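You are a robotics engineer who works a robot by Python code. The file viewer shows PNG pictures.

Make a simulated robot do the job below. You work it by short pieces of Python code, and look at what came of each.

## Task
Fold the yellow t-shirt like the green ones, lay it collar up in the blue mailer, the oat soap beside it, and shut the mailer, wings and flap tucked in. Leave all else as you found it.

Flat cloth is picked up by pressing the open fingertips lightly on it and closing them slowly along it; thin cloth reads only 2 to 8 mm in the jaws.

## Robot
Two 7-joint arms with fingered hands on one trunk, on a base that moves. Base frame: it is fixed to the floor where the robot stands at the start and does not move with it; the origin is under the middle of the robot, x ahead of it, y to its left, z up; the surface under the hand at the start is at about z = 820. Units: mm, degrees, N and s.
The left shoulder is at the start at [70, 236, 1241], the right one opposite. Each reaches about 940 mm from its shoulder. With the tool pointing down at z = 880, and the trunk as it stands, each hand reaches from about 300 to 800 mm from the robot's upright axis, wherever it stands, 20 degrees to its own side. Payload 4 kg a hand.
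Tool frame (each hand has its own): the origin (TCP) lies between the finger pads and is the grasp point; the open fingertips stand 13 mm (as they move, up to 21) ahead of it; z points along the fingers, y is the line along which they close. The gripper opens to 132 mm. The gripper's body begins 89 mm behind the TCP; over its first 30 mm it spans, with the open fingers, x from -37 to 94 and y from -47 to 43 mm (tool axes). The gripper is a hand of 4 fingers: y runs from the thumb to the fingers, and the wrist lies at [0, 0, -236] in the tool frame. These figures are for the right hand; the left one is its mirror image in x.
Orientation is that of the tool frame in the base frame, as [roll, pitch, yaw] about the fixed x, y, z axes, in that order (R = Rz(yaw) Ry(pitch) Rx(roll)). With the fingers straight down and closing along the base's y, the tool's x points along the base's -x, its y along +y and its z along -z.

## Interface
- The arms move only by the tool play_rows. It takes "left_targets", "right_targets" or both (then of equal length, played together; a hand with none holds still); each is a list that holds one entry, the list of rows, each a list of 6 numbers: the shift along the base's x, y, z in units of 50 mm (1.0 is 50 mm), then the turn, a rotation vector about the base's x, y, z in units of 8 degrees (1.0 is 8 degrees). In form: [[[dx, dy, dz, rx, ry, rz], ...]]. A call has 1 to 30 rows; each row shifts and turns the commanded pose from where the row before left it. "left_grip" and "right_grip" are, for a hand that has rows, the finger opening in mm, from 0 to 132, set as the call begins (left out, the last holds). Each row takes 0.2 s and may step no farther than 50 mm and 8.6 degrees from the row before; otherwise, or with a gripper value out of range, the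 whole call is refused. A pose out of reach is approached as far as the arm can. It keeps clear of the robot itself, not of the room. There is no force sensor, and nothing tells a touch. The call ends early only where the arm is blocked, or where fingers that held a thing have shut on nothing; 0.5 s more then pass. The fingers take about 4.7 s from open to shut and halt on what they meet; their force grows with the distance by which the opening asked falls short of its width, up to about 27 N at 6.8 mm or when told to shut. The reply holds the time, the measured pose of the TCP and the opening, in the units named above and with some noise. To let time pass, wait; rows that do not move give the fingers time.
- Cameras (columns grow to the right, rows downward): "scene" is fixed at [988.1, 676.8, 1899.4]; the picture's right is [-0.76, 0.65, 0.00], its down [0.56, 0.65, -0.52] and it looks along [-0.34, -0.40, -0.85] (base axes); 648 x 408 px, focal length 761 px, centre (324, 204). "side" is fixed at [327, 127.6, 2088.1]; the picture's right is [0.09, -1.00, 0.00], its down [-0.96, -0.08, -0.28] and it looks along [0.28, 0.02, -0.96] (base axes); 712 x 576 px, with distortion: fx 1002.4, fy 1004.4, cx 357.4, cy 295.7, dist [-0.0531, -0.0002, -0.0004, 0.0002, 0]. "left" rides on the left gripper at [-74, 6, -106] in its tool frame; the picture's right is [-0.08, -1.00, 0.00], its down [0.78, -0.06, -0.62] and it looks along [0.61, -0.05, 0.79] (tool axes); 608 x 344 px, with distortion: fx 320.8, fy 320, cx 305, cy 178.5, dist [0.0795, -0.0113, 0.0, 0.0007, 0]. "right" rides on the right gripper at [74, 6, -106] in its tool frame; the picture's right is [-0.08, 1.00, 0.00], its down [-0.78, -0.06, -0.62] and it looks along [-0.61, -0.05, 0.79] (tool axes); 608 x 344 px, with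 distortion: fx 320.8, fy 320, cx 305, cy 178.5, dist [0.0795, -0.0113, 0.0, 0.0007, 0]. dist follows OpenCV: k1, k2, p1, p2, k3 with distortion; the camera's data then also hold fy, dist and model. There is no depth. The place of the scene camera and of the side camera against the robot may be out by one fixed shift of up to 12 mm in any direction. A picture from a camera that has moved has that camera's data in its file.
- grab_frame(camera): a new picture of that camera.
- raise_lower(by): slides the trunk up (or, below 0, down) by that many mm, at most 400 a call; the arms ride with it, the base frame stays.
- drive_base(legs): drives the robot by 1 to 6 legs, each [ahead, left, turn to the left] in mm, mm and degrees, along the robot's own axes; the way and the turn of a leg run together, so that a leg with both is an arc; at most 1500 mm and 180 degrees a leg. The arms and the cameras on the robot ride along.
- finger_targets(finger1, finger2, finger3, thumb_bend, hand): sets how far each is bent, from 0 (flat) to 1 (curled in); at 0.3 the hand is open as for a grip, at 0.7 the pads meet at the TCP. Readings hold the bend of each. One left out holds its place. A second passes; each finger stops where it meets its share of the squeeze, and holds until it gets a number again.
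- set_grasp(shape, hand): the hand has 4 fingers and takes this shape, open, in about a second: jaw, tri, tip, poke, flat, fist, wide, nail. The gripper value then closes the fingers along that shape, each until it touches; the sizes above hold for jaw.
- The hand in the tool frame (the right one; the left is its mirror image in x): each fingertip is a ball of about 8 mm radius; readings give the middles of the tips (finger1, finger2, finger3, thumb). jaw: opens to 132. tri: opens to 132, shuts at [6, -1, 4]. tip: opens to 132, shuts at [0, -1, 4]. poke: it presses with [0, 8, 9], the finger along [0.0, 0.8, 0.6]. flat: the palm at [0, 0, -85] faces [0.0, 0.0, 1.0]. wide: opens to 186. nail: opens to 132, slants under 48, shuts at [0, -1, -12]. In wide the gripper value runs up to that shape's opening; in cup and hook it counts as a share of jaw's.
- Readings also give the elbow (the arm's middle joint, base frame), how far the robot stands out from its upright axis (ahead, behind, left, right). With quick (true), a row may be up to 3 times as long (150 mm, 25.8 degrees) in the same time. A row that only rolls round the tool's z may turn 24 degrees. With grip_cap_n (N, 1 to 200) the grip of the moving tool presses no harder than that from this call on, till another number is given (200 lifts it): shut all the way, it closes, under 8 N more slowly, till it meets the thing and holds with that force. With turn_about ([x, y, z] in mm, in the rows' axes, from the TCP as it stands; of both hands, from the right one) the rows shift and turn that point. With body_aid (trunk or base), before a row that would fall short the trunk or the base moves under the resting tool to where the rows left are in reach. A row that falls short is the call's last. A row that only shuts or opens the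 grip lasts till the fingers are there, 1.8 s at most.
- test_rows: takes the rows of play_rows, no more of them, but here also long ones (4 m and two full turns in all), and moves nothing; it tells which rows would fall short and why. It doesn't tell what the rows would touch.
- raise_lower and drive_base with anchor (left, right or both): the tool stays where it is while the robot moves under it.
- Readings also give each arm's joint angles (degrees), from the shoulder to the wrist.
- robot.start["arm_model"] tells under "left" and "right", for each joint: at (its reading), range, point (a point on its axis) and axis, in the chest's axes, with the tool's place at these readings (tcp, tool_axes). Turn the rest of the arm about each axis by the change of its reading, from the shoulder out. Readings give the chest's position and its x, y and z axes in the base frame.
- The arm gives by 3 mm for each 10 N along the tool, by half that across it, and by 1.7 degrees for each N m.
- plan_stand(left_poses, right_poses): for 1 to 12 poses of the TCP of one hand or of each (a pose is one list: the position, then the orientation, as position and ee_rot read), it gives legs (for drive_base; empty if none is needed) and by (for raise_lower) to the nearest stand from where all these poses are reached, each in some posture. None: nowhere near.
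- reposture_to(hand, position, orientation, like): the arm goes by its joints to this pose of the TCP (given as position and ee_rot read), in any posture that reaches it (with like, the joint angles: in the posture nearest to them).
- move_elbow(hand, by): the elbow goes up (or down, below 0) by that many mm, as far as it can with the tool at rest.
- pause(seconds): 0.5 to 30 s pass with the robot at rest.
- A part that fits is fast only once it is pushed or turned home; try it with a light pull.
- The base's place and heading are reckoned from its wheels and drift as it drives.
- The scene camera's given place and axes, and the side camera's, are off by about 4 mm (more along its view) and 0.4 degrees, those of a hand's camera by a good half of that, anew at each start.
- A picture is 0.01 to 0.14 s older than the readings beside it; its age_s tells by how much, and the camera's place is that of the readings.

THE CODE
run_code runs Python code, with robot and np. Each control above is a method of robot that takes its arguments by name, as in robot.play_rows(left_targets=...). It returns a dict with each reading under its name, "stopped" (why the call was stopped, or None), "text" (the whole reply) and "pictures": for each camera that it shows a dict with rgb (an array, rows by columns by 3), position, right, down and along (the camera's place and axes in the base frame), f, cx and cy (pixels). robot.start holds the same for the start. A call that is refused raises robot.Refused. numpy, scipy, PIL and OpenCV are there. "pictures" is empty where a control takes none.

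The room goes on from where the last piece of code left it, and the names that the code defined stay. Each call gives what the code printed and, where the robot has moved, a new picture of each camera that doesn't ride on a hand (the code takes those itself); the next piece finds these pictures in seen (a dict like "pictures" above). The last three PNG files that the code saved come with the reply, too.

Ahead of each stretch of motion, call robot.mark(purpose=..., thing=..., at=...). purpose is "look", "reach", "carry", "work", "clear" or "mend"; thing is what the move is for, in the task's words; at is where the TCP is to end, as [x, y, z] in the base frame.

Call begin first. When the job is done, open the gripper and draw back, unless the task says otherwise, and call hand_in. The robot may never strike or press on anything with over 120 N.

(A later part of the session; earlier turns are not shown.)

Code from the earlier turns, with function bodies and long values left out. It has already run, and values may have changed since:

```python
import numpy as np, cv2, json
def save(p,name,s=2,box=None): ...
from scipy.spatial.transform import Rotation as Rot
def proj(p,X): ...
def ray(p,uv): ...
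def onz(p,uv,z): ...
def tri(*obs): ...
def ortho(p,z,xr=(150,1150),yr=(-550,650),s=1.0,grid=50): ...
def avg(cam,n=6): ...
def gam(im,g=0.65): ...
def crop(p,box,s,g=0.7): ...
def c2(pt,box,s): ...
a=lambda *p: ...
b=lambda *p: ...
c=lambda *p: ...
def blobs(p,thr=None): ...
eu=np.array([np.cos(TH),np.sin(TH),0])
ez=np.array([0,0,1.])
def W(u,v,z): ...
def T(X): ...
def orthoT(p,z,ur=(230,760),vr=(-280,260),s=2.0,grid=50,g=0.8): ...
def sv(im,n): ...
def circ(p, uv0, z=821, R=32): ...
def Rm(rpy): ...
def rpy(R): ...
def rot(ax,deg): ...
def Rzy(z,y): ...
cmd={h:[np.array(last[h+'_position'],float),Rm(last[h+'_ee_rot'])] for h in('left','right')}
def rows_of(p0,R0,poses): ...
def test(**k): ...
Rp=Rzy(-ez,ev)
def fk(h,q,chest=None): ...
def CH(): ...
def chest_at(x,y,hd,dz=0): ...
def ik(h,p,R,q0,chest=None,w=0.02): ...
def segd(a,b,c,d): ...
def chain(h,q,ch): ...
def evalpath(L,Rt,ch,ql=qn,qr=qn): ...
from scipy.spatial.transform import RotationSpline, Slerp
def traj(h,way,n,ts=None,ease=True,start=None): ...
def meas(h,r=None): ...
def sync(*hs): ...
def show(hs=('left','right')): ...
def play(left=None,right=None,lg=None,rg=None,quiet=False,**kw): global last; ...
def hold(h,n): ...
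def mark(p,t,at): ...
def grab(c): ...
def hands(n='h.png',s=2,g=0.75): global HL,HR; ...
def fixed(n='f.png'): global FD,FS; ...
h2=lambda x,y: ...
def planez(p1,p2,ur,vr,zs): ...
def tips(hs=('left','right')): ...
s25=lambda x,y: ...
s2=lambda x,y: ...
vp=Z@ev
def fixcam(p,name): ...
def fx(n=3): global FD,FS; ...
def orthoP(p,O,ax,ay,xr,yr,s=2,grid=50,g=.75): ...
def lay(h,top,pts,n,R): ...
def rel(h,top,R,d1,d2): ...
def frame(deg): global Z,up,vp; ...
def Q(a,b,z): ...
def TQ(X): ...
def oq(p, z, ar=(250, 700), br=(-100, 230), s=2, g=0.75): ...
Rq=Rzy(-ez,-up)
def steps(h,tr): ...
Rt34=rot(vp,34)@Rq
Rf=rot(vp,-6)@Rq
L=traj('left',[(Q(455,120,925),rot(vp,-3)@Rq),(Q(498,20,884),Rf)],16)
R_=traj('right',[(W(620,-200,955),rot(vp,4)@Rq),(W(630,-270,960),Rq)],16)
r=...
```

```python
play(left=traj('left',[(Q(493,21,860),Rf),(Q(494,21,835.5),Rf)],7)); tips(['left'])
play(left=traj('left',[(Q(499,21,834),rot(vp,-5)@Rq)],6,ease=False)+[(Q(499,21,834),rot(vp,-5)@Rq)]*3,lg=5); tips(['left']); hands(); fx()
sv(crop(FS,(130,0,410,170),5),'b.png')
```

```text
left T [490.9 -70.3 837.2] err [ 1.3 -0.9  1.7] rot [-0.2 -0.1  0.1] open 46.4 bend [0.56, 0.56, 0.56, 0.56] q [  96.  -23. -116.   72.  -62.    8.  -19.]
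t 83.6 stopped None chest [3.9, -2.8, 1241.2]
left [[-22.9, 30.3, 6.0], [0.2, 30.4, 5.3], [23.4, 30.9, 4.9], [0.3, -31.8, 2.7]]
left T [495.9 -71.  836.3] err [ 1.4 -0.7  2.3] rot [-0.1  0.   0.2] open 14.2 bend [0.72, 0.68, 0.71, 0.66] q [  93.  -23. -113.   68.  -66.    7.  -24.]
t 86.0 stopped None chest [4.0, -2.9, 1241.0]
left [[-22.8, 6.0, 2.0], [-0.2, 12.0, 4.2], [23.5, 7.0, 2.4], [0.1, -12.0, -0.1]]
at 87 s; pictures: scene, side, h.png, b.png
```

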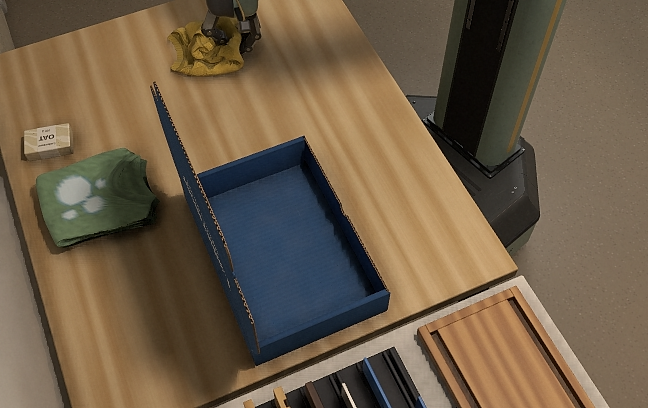

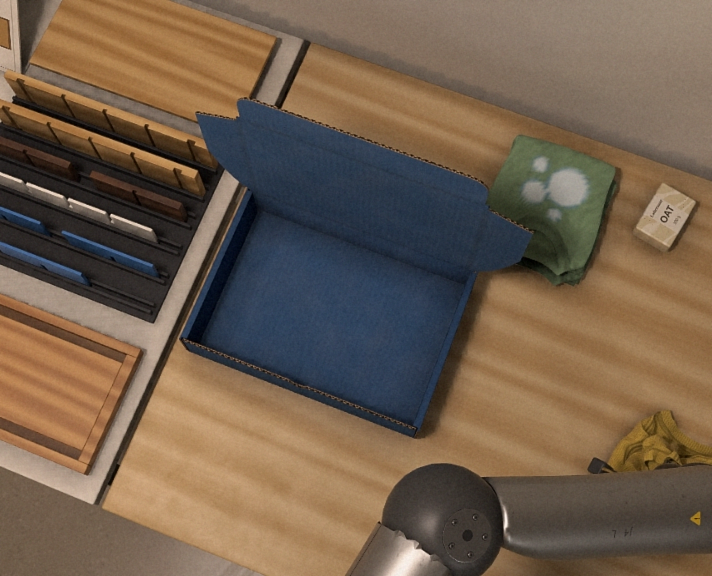

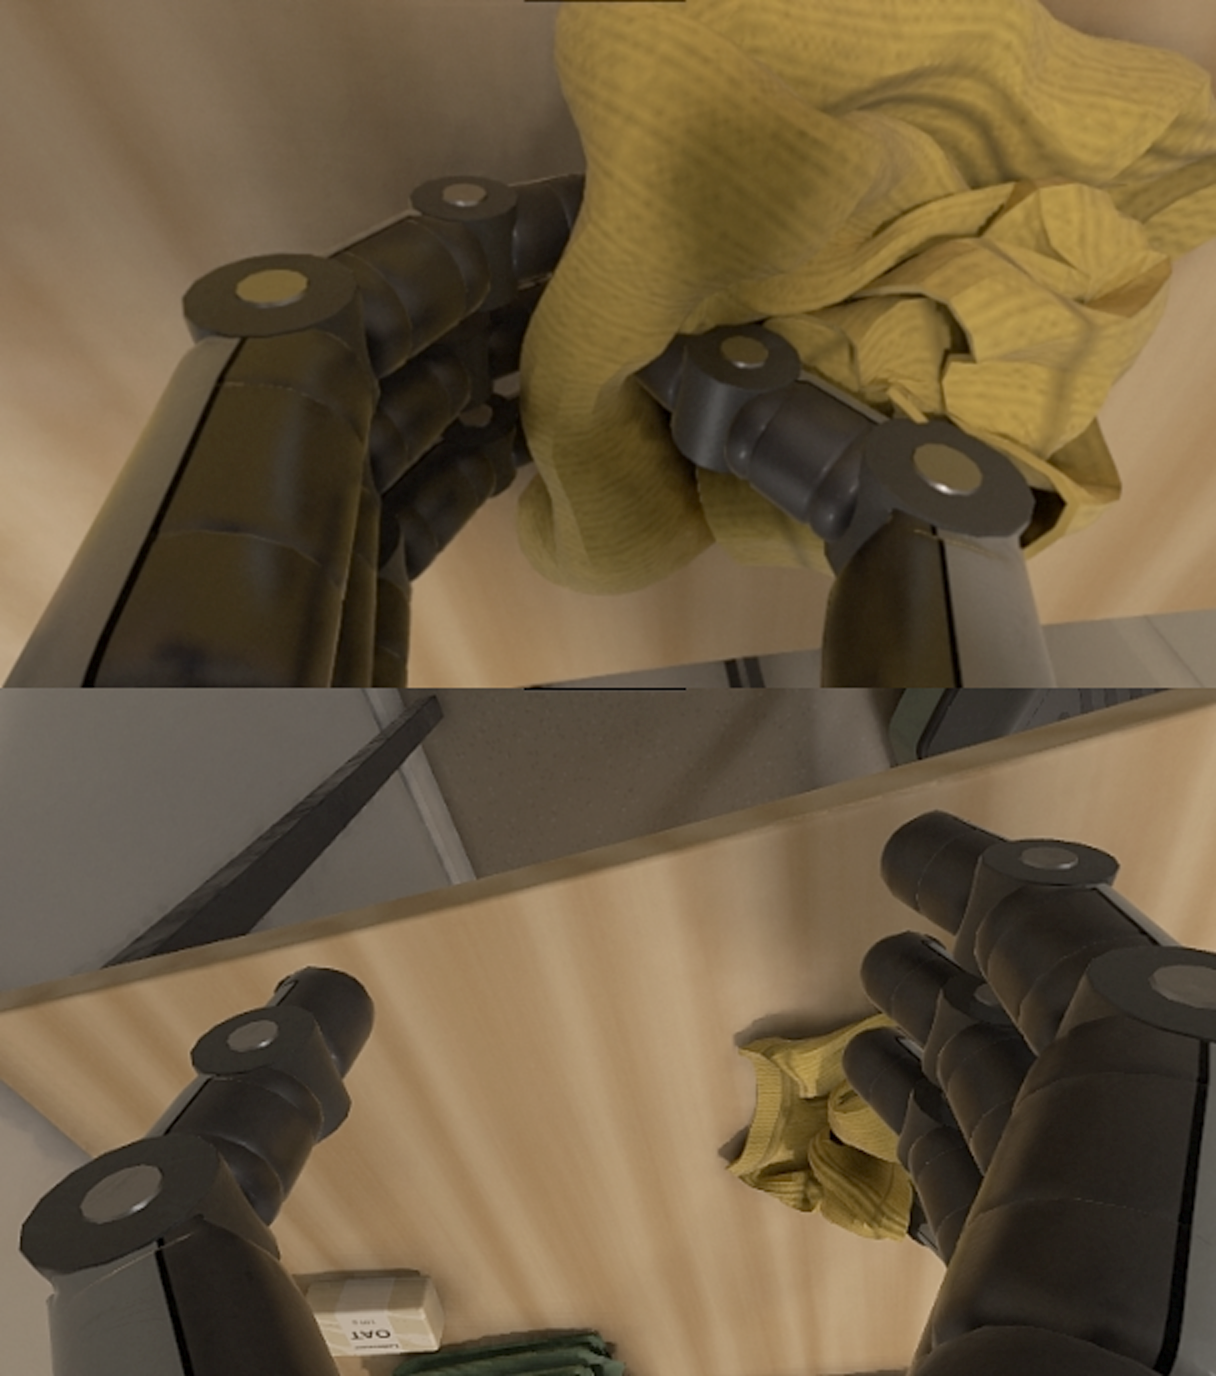

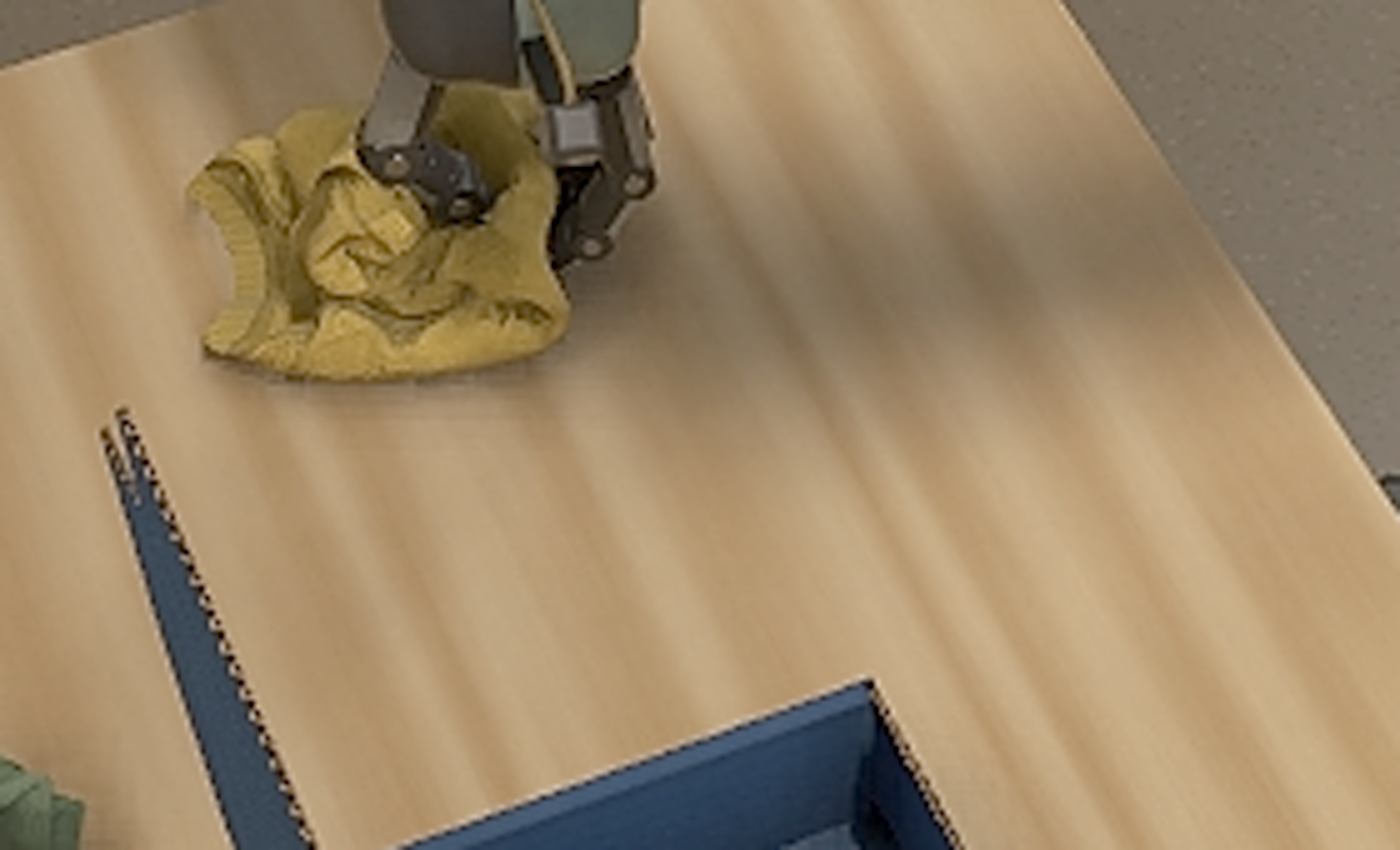

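```python
mark('carry','yellow t-shirt',W(582,350,855))
L=traj('left',[(Q(498,24,880),Rq),(Q(490,45,965),Rq),(W(490,40,1030),rot(ez,-8)@Rq)],14)
play(left=L); tips(['left']); hands(); fx()
sv(crop(FS,(130,0,410,170),5),'b.png'); sv(crop(FD,(440,300,712,576),4),'c.png')
```

```text
left T [ 489.5   39.1 1029.4] err [-0.5 -0.9 -0.6] rot [0.  0.2 0.2] open 5.5 bend [0.7, 0.68, 0.7, 0.67] q [ 121.   -6. -110.   87.  -68.   32.  -31.]
t 91.2 stopped None chest [4.6, -2.4, 1241.7]
left [[-22.5, 8.3, 5.1], [0.0, 10.8, 5.7], [23.3, 7.6, 5.2], [0.2, -15.1, 4.0]]
at 95 s; pictures: scene, side, h.png, b.png, c.png
```

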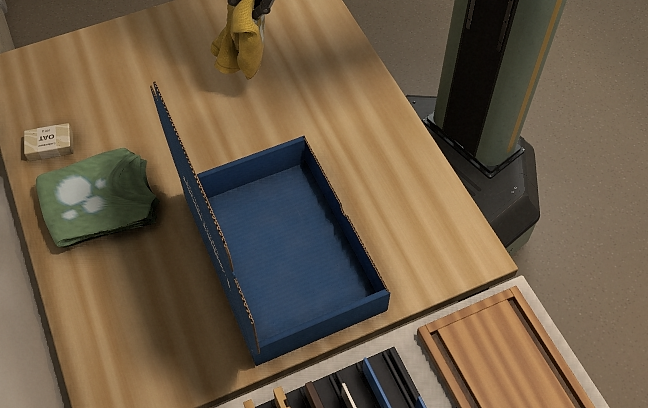

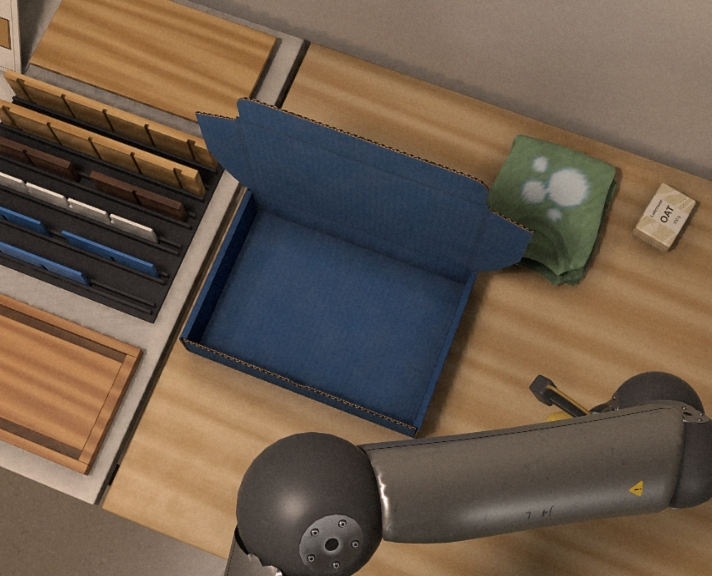

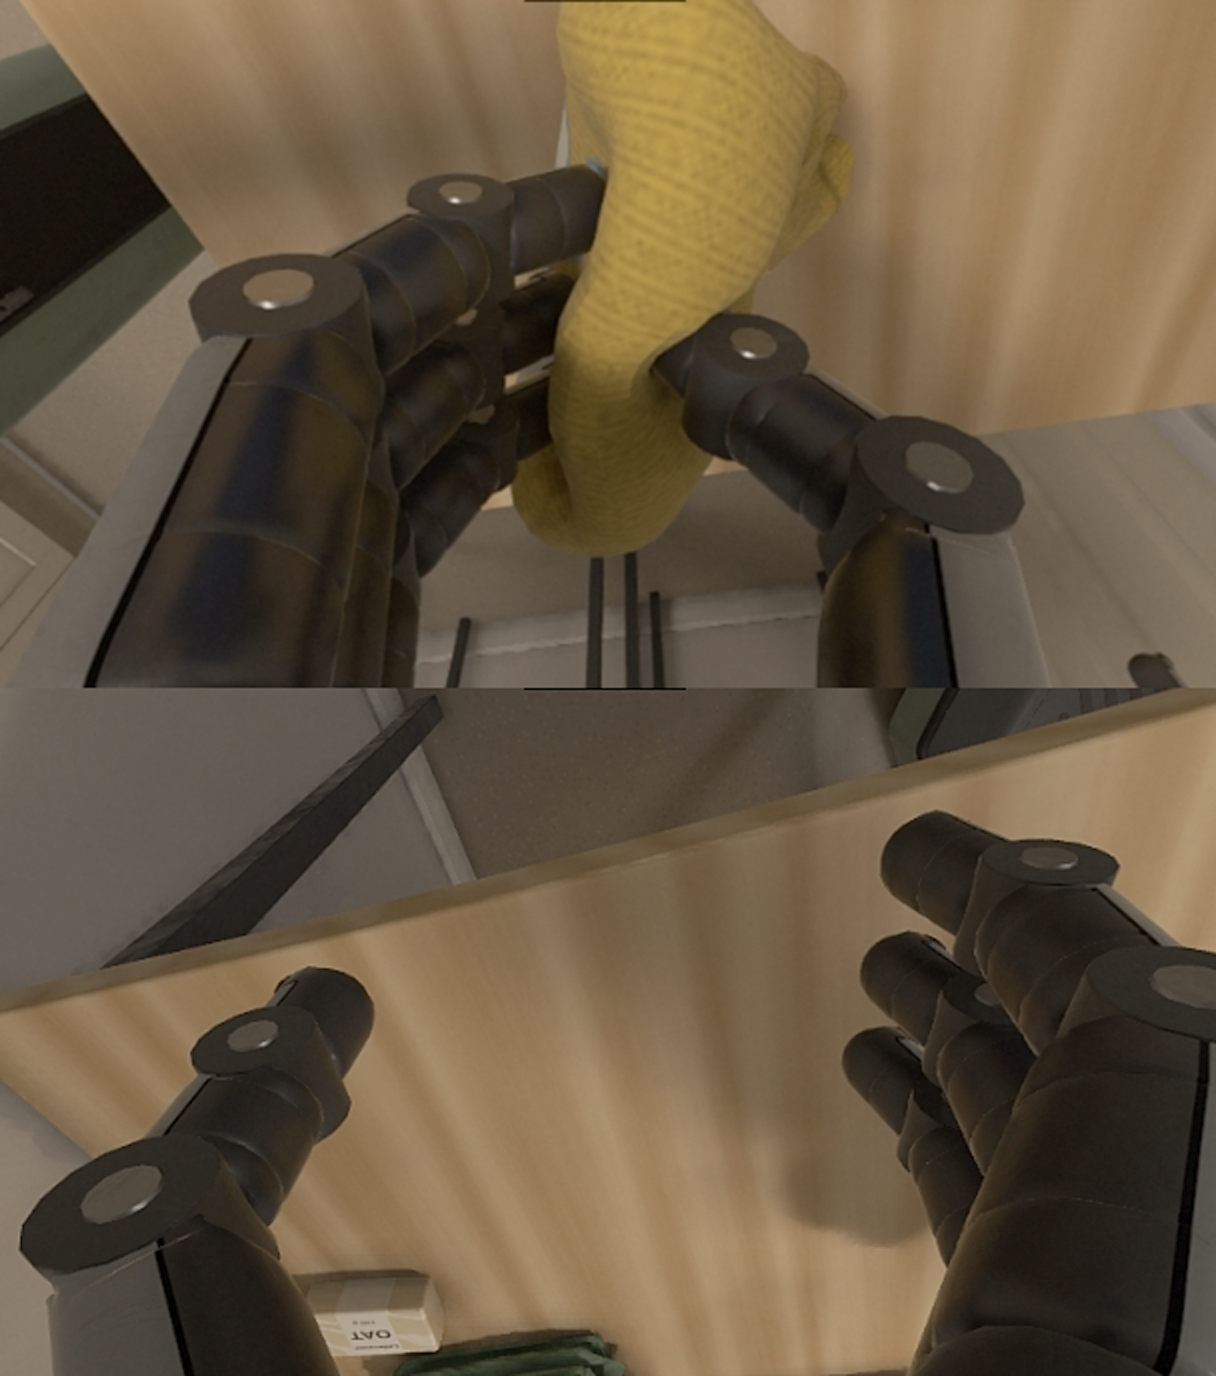

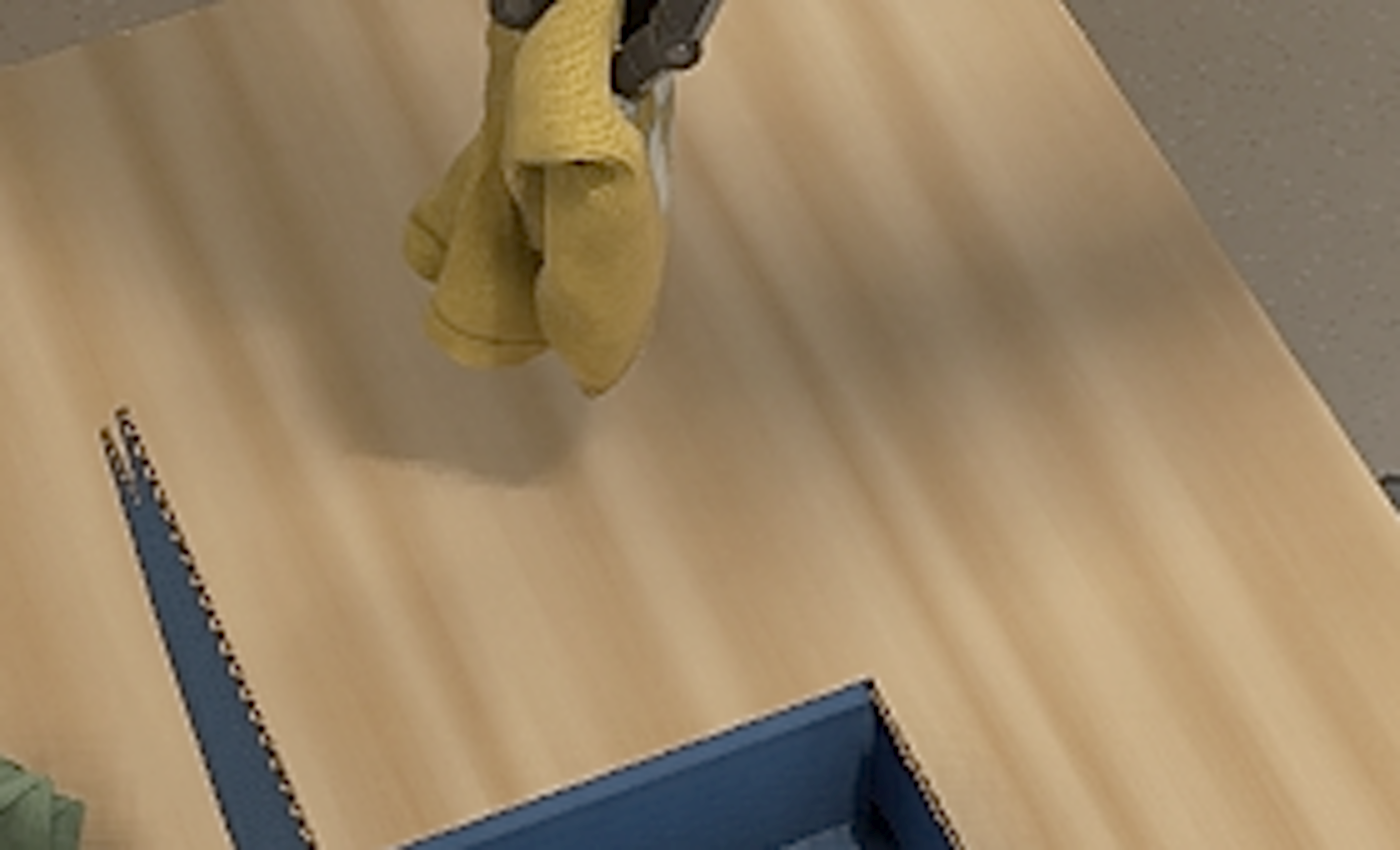

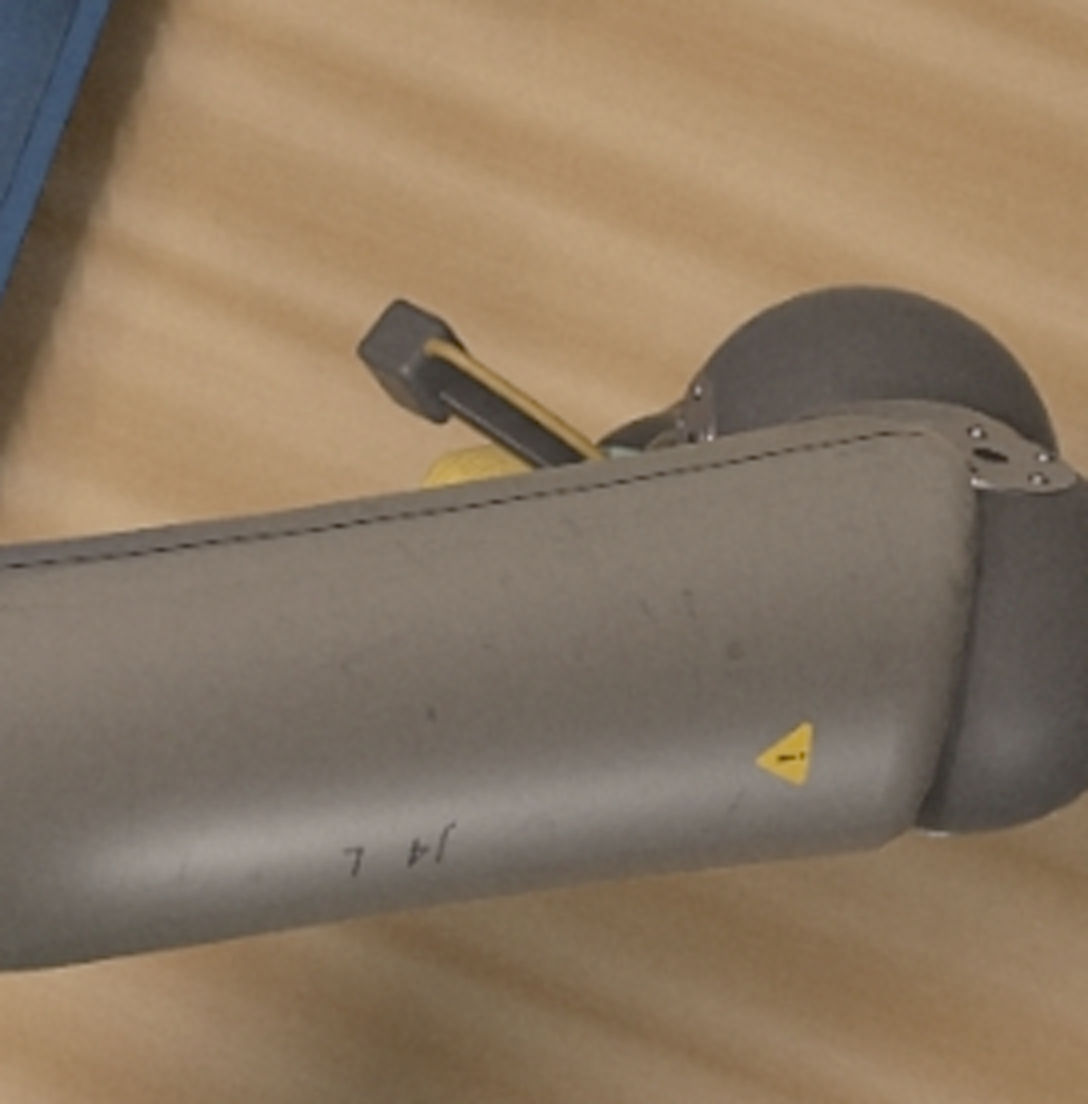

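```python
FS,FD=fixcam(avg('scene',8),'scene'),fixcam(avg('side',8),'side')
def cropg(p,box,s,g=.6,step=10):
    im=np.ascontiguousarray(crop(p,box,s,g))
    for x in range(box[0]//step*step+step,box[2],step):
        X=int((x-box[0]+.5)*s); cv2.line(im,(X,0),(X,6),(0,255,255),1)
        if x%(2*step)==0: cv2.putText(im,str(x),(X-12,18),0,.4,(0,255,255),1)
    for y in range(box[1]//step*step+step,box[3],step):
        Y=int((y-box[1]+.5)*s); cv2.line(im,(0,Y),(6,Y),(0,255,255),1)
        if y%(2*step)==0: cv2.putText(im,str(y),(8,Y+4),0,.4,(0,255,255),1)
    return im
sv(cropg(FS,(130,70,410,380),4.5),'a.png'); sv(cropg(FD,(170,85,550,450),4),'b.png')
```

```text
at 104 s; pictures: a.png, b.png
```

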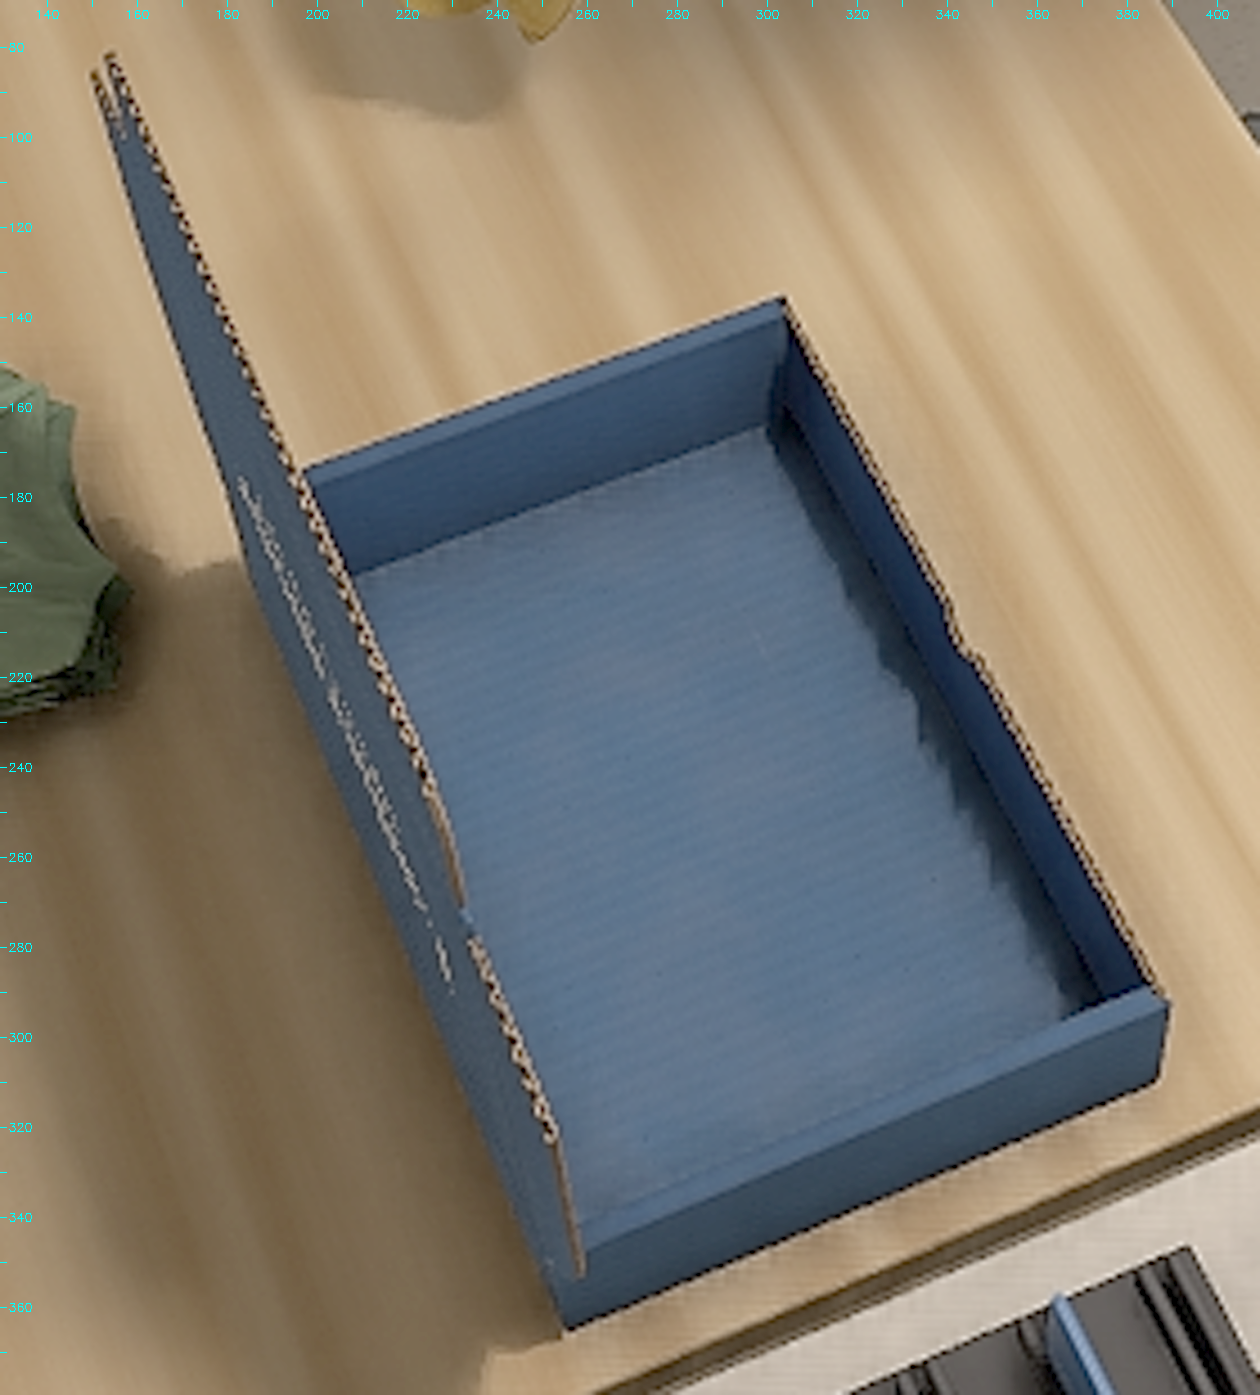

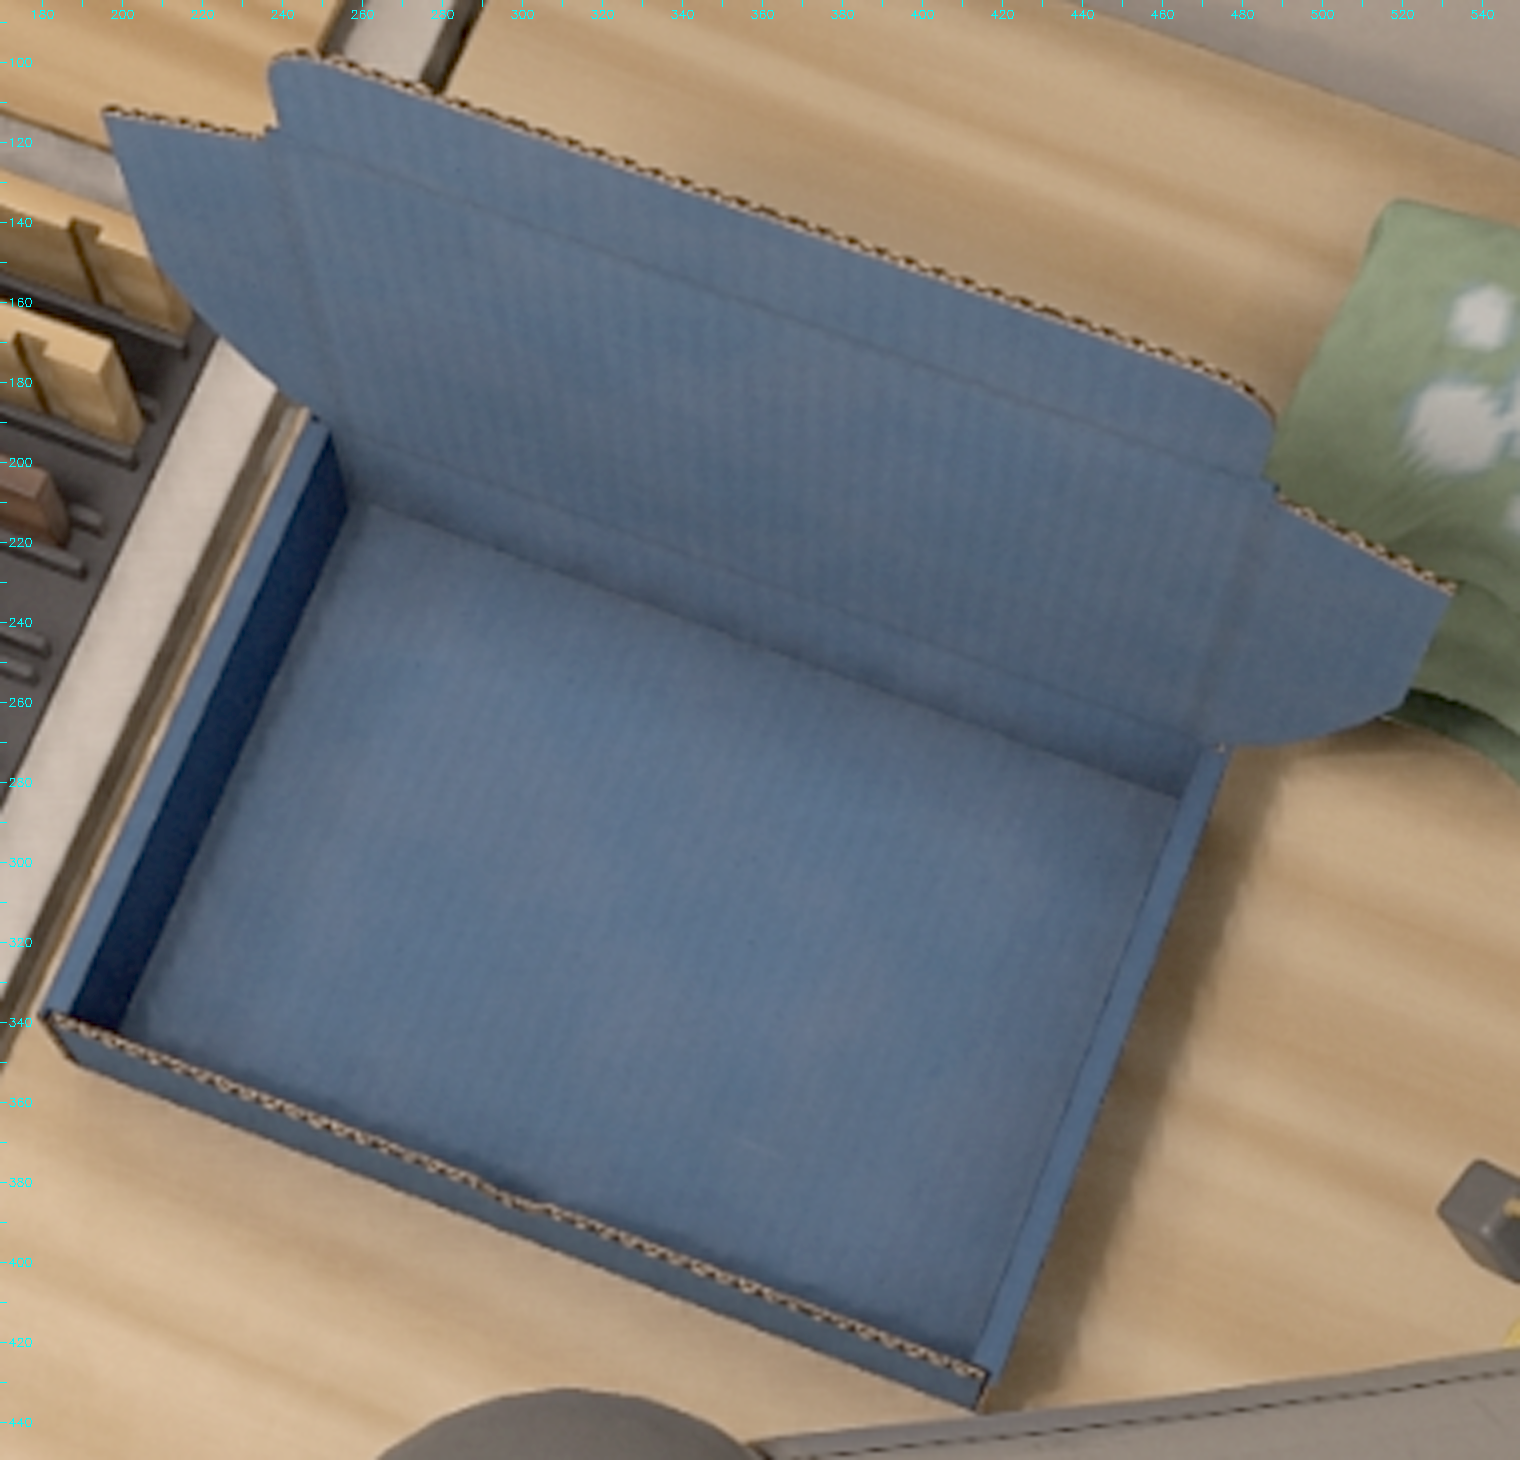

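```python
sa=lambda *p:c2(p,(130,70),4.5); sb=lambda *p:c2(p,(170,85),4)
def TT(*o):
    X,r=tri(*o); return T(X).round(1),r
print('front R top',TT((FS,sa(783,297)),(FD,sb(990,1377))))
print('front L top',TT((FS,sa(1169,1001)),(FD,sb(40,1015))))
print('front L bottom',TT((FS,sa(1158,1080)),(FD,sb(76,1064))),T(onz(FS,sa(1158,1080),821)),T(onz(FD,sb(76,1064),821)))
print('front R bottom',T(onz(FD,sb(980,1410),821)))
print('back L bottom',T(onz(FS,sa(566,1331),821)))
print('back L top',TT((FS,sa(552,1262)),(FD,sb(312,418))))
print('wing L tip',TT((FS,sa(555,1142)),(FD,sb(104,110))),'wing L low',TT((FS,sa(581,1275)),(FD,sb(165,293))))
print('wing R tip',TT((FS,sa(95,72)),(FD,sb(1455,592))))
print('lid L top',TT((FS,sa(472,932)),(FD,sb(266,132))))
print('flap L corner',TT((FS,sa(428,790)),(FD,sb(305,52))),'flap R corner',TT((FS,sa(110,55)),(FD,sb(1240,382))))
for z in (886,890):
  print(z,[T(onz(FD,sb(*p),z)).round(1)[:2].tolist() for p in [(990,1377),(40,1015),(312,418),(1228,755),(1203,748),(331,428),(74,1014),(975,1365)]])
print([T(onz(FD,sb(*p),824)).round(1)[:2].tolist() for p in [(1180,800),(350,497)]])
```

```text
front R top (array([476.3, 223.7, 890.3]), array([0.7, 0.7]))
front L top (array([477.3, 535.7, 890.6]), array([1.5, 1.5]))
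front L bottom (array([476.8, 535.3, 826.4]), array([0.8, 0.8])) [475.9655083  532.89161917 821.        ] [477.01382919 537.08872519 821.        ]
front R bottom [476.39974558 223.37915153 821.        ]
back L bottom [693.20017345 530.81765948 821.        ]
back L top (array([691.6, 534. , 888.7]), array([1.9, 1.9]))
wing L tip (array([ 691.7,  576.3, 1076. ]), array([1.9, 1.9])) wing L low (array([689. , 571.6, 964.6]), array([3.9, 3.9]))
wing R tip (array([ 689.5,  179. , 1073.7]), array([0.1, 0.1]))
lid L top (array([ 691.3,  523.5, 1100.7]), array([2., 2.]))
flap L corner (array([ 692.7,  507.7, 1153.2]), array([0.6, 0.6])) flap R corner (array([ 690.3,  250.4, 1157.1]), array([0.8, 0.8]))
886 [[476.5, 224.0], [476.9, 537.8], [690.8, 535.7], [688.5, 221.0], [687.9, 229.1], [689.8, 528.6], [480.9, 528.0], [478.3, 229.5]]
890 [[475.8, 224.0], [476.2, 536.7], [689.4, 534.7], [687.1, 221.0], [686.5, 229.1], [688.4, 527.6], [480.3, 527.0], [477.6, 229.5]]
[[689.4, 230.6], [690.3, 528.6]]
at 104 s; pictures: none, as the robot has not moved
```

```python
R0=cmd['left'][1]
Rmid=lambda f:Slerp([0,1],Rot.from_matrix(np.array([R0,Rp])))(f).as_matrix()
L=traj('left',[(W(510,150,1078),Rmid(.3)),(W(550,310,1085),Rmid(.7)),(W(572,455,1055),Rp),(W(573,492,1015),Rp)],24)
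print(steps('left',L)); r=test(left=L)
if 'every row' in r['text']:
    play(left=L); tips(['left']); hands(); fx(1)
    sv(cropg(FS,(150,120,420,380),4.5),'a.png'); sv(cropg(FD,(140,130,480,450),4),'b.png')
```

```text
(np.float64(26.9), np.float64(4.6))
every row is in reach
left fingertips at the last pose, as now bent (base frame): [[711.0, 316.0, 1010.0], [690.0, 325.0, 1009.0], [667.0, 328.0, 1009.0], [683.0, 300.0, 1011.0]]
left T [ 573.3  492.  1014.4] err [ 0.3 -0.  -0.6] rot [0.  0.1 0.2] open 3.5 bend [0.7, 0.68, 0.7, 0.68] q [ 118.   18. -147.   57.  -62.   47. -158.]
t 113.1 stopped None chest [5.0, -0.9, 1241.0]
left [[-22.5, 8.3, 5.1], [0.0, 10.8, 5.7], [22.3, 8.4, 6.0], [0.5, -14.5, 4.7]]
at 115 s; pictures: scene, side, h.png, a.png, b.png
```

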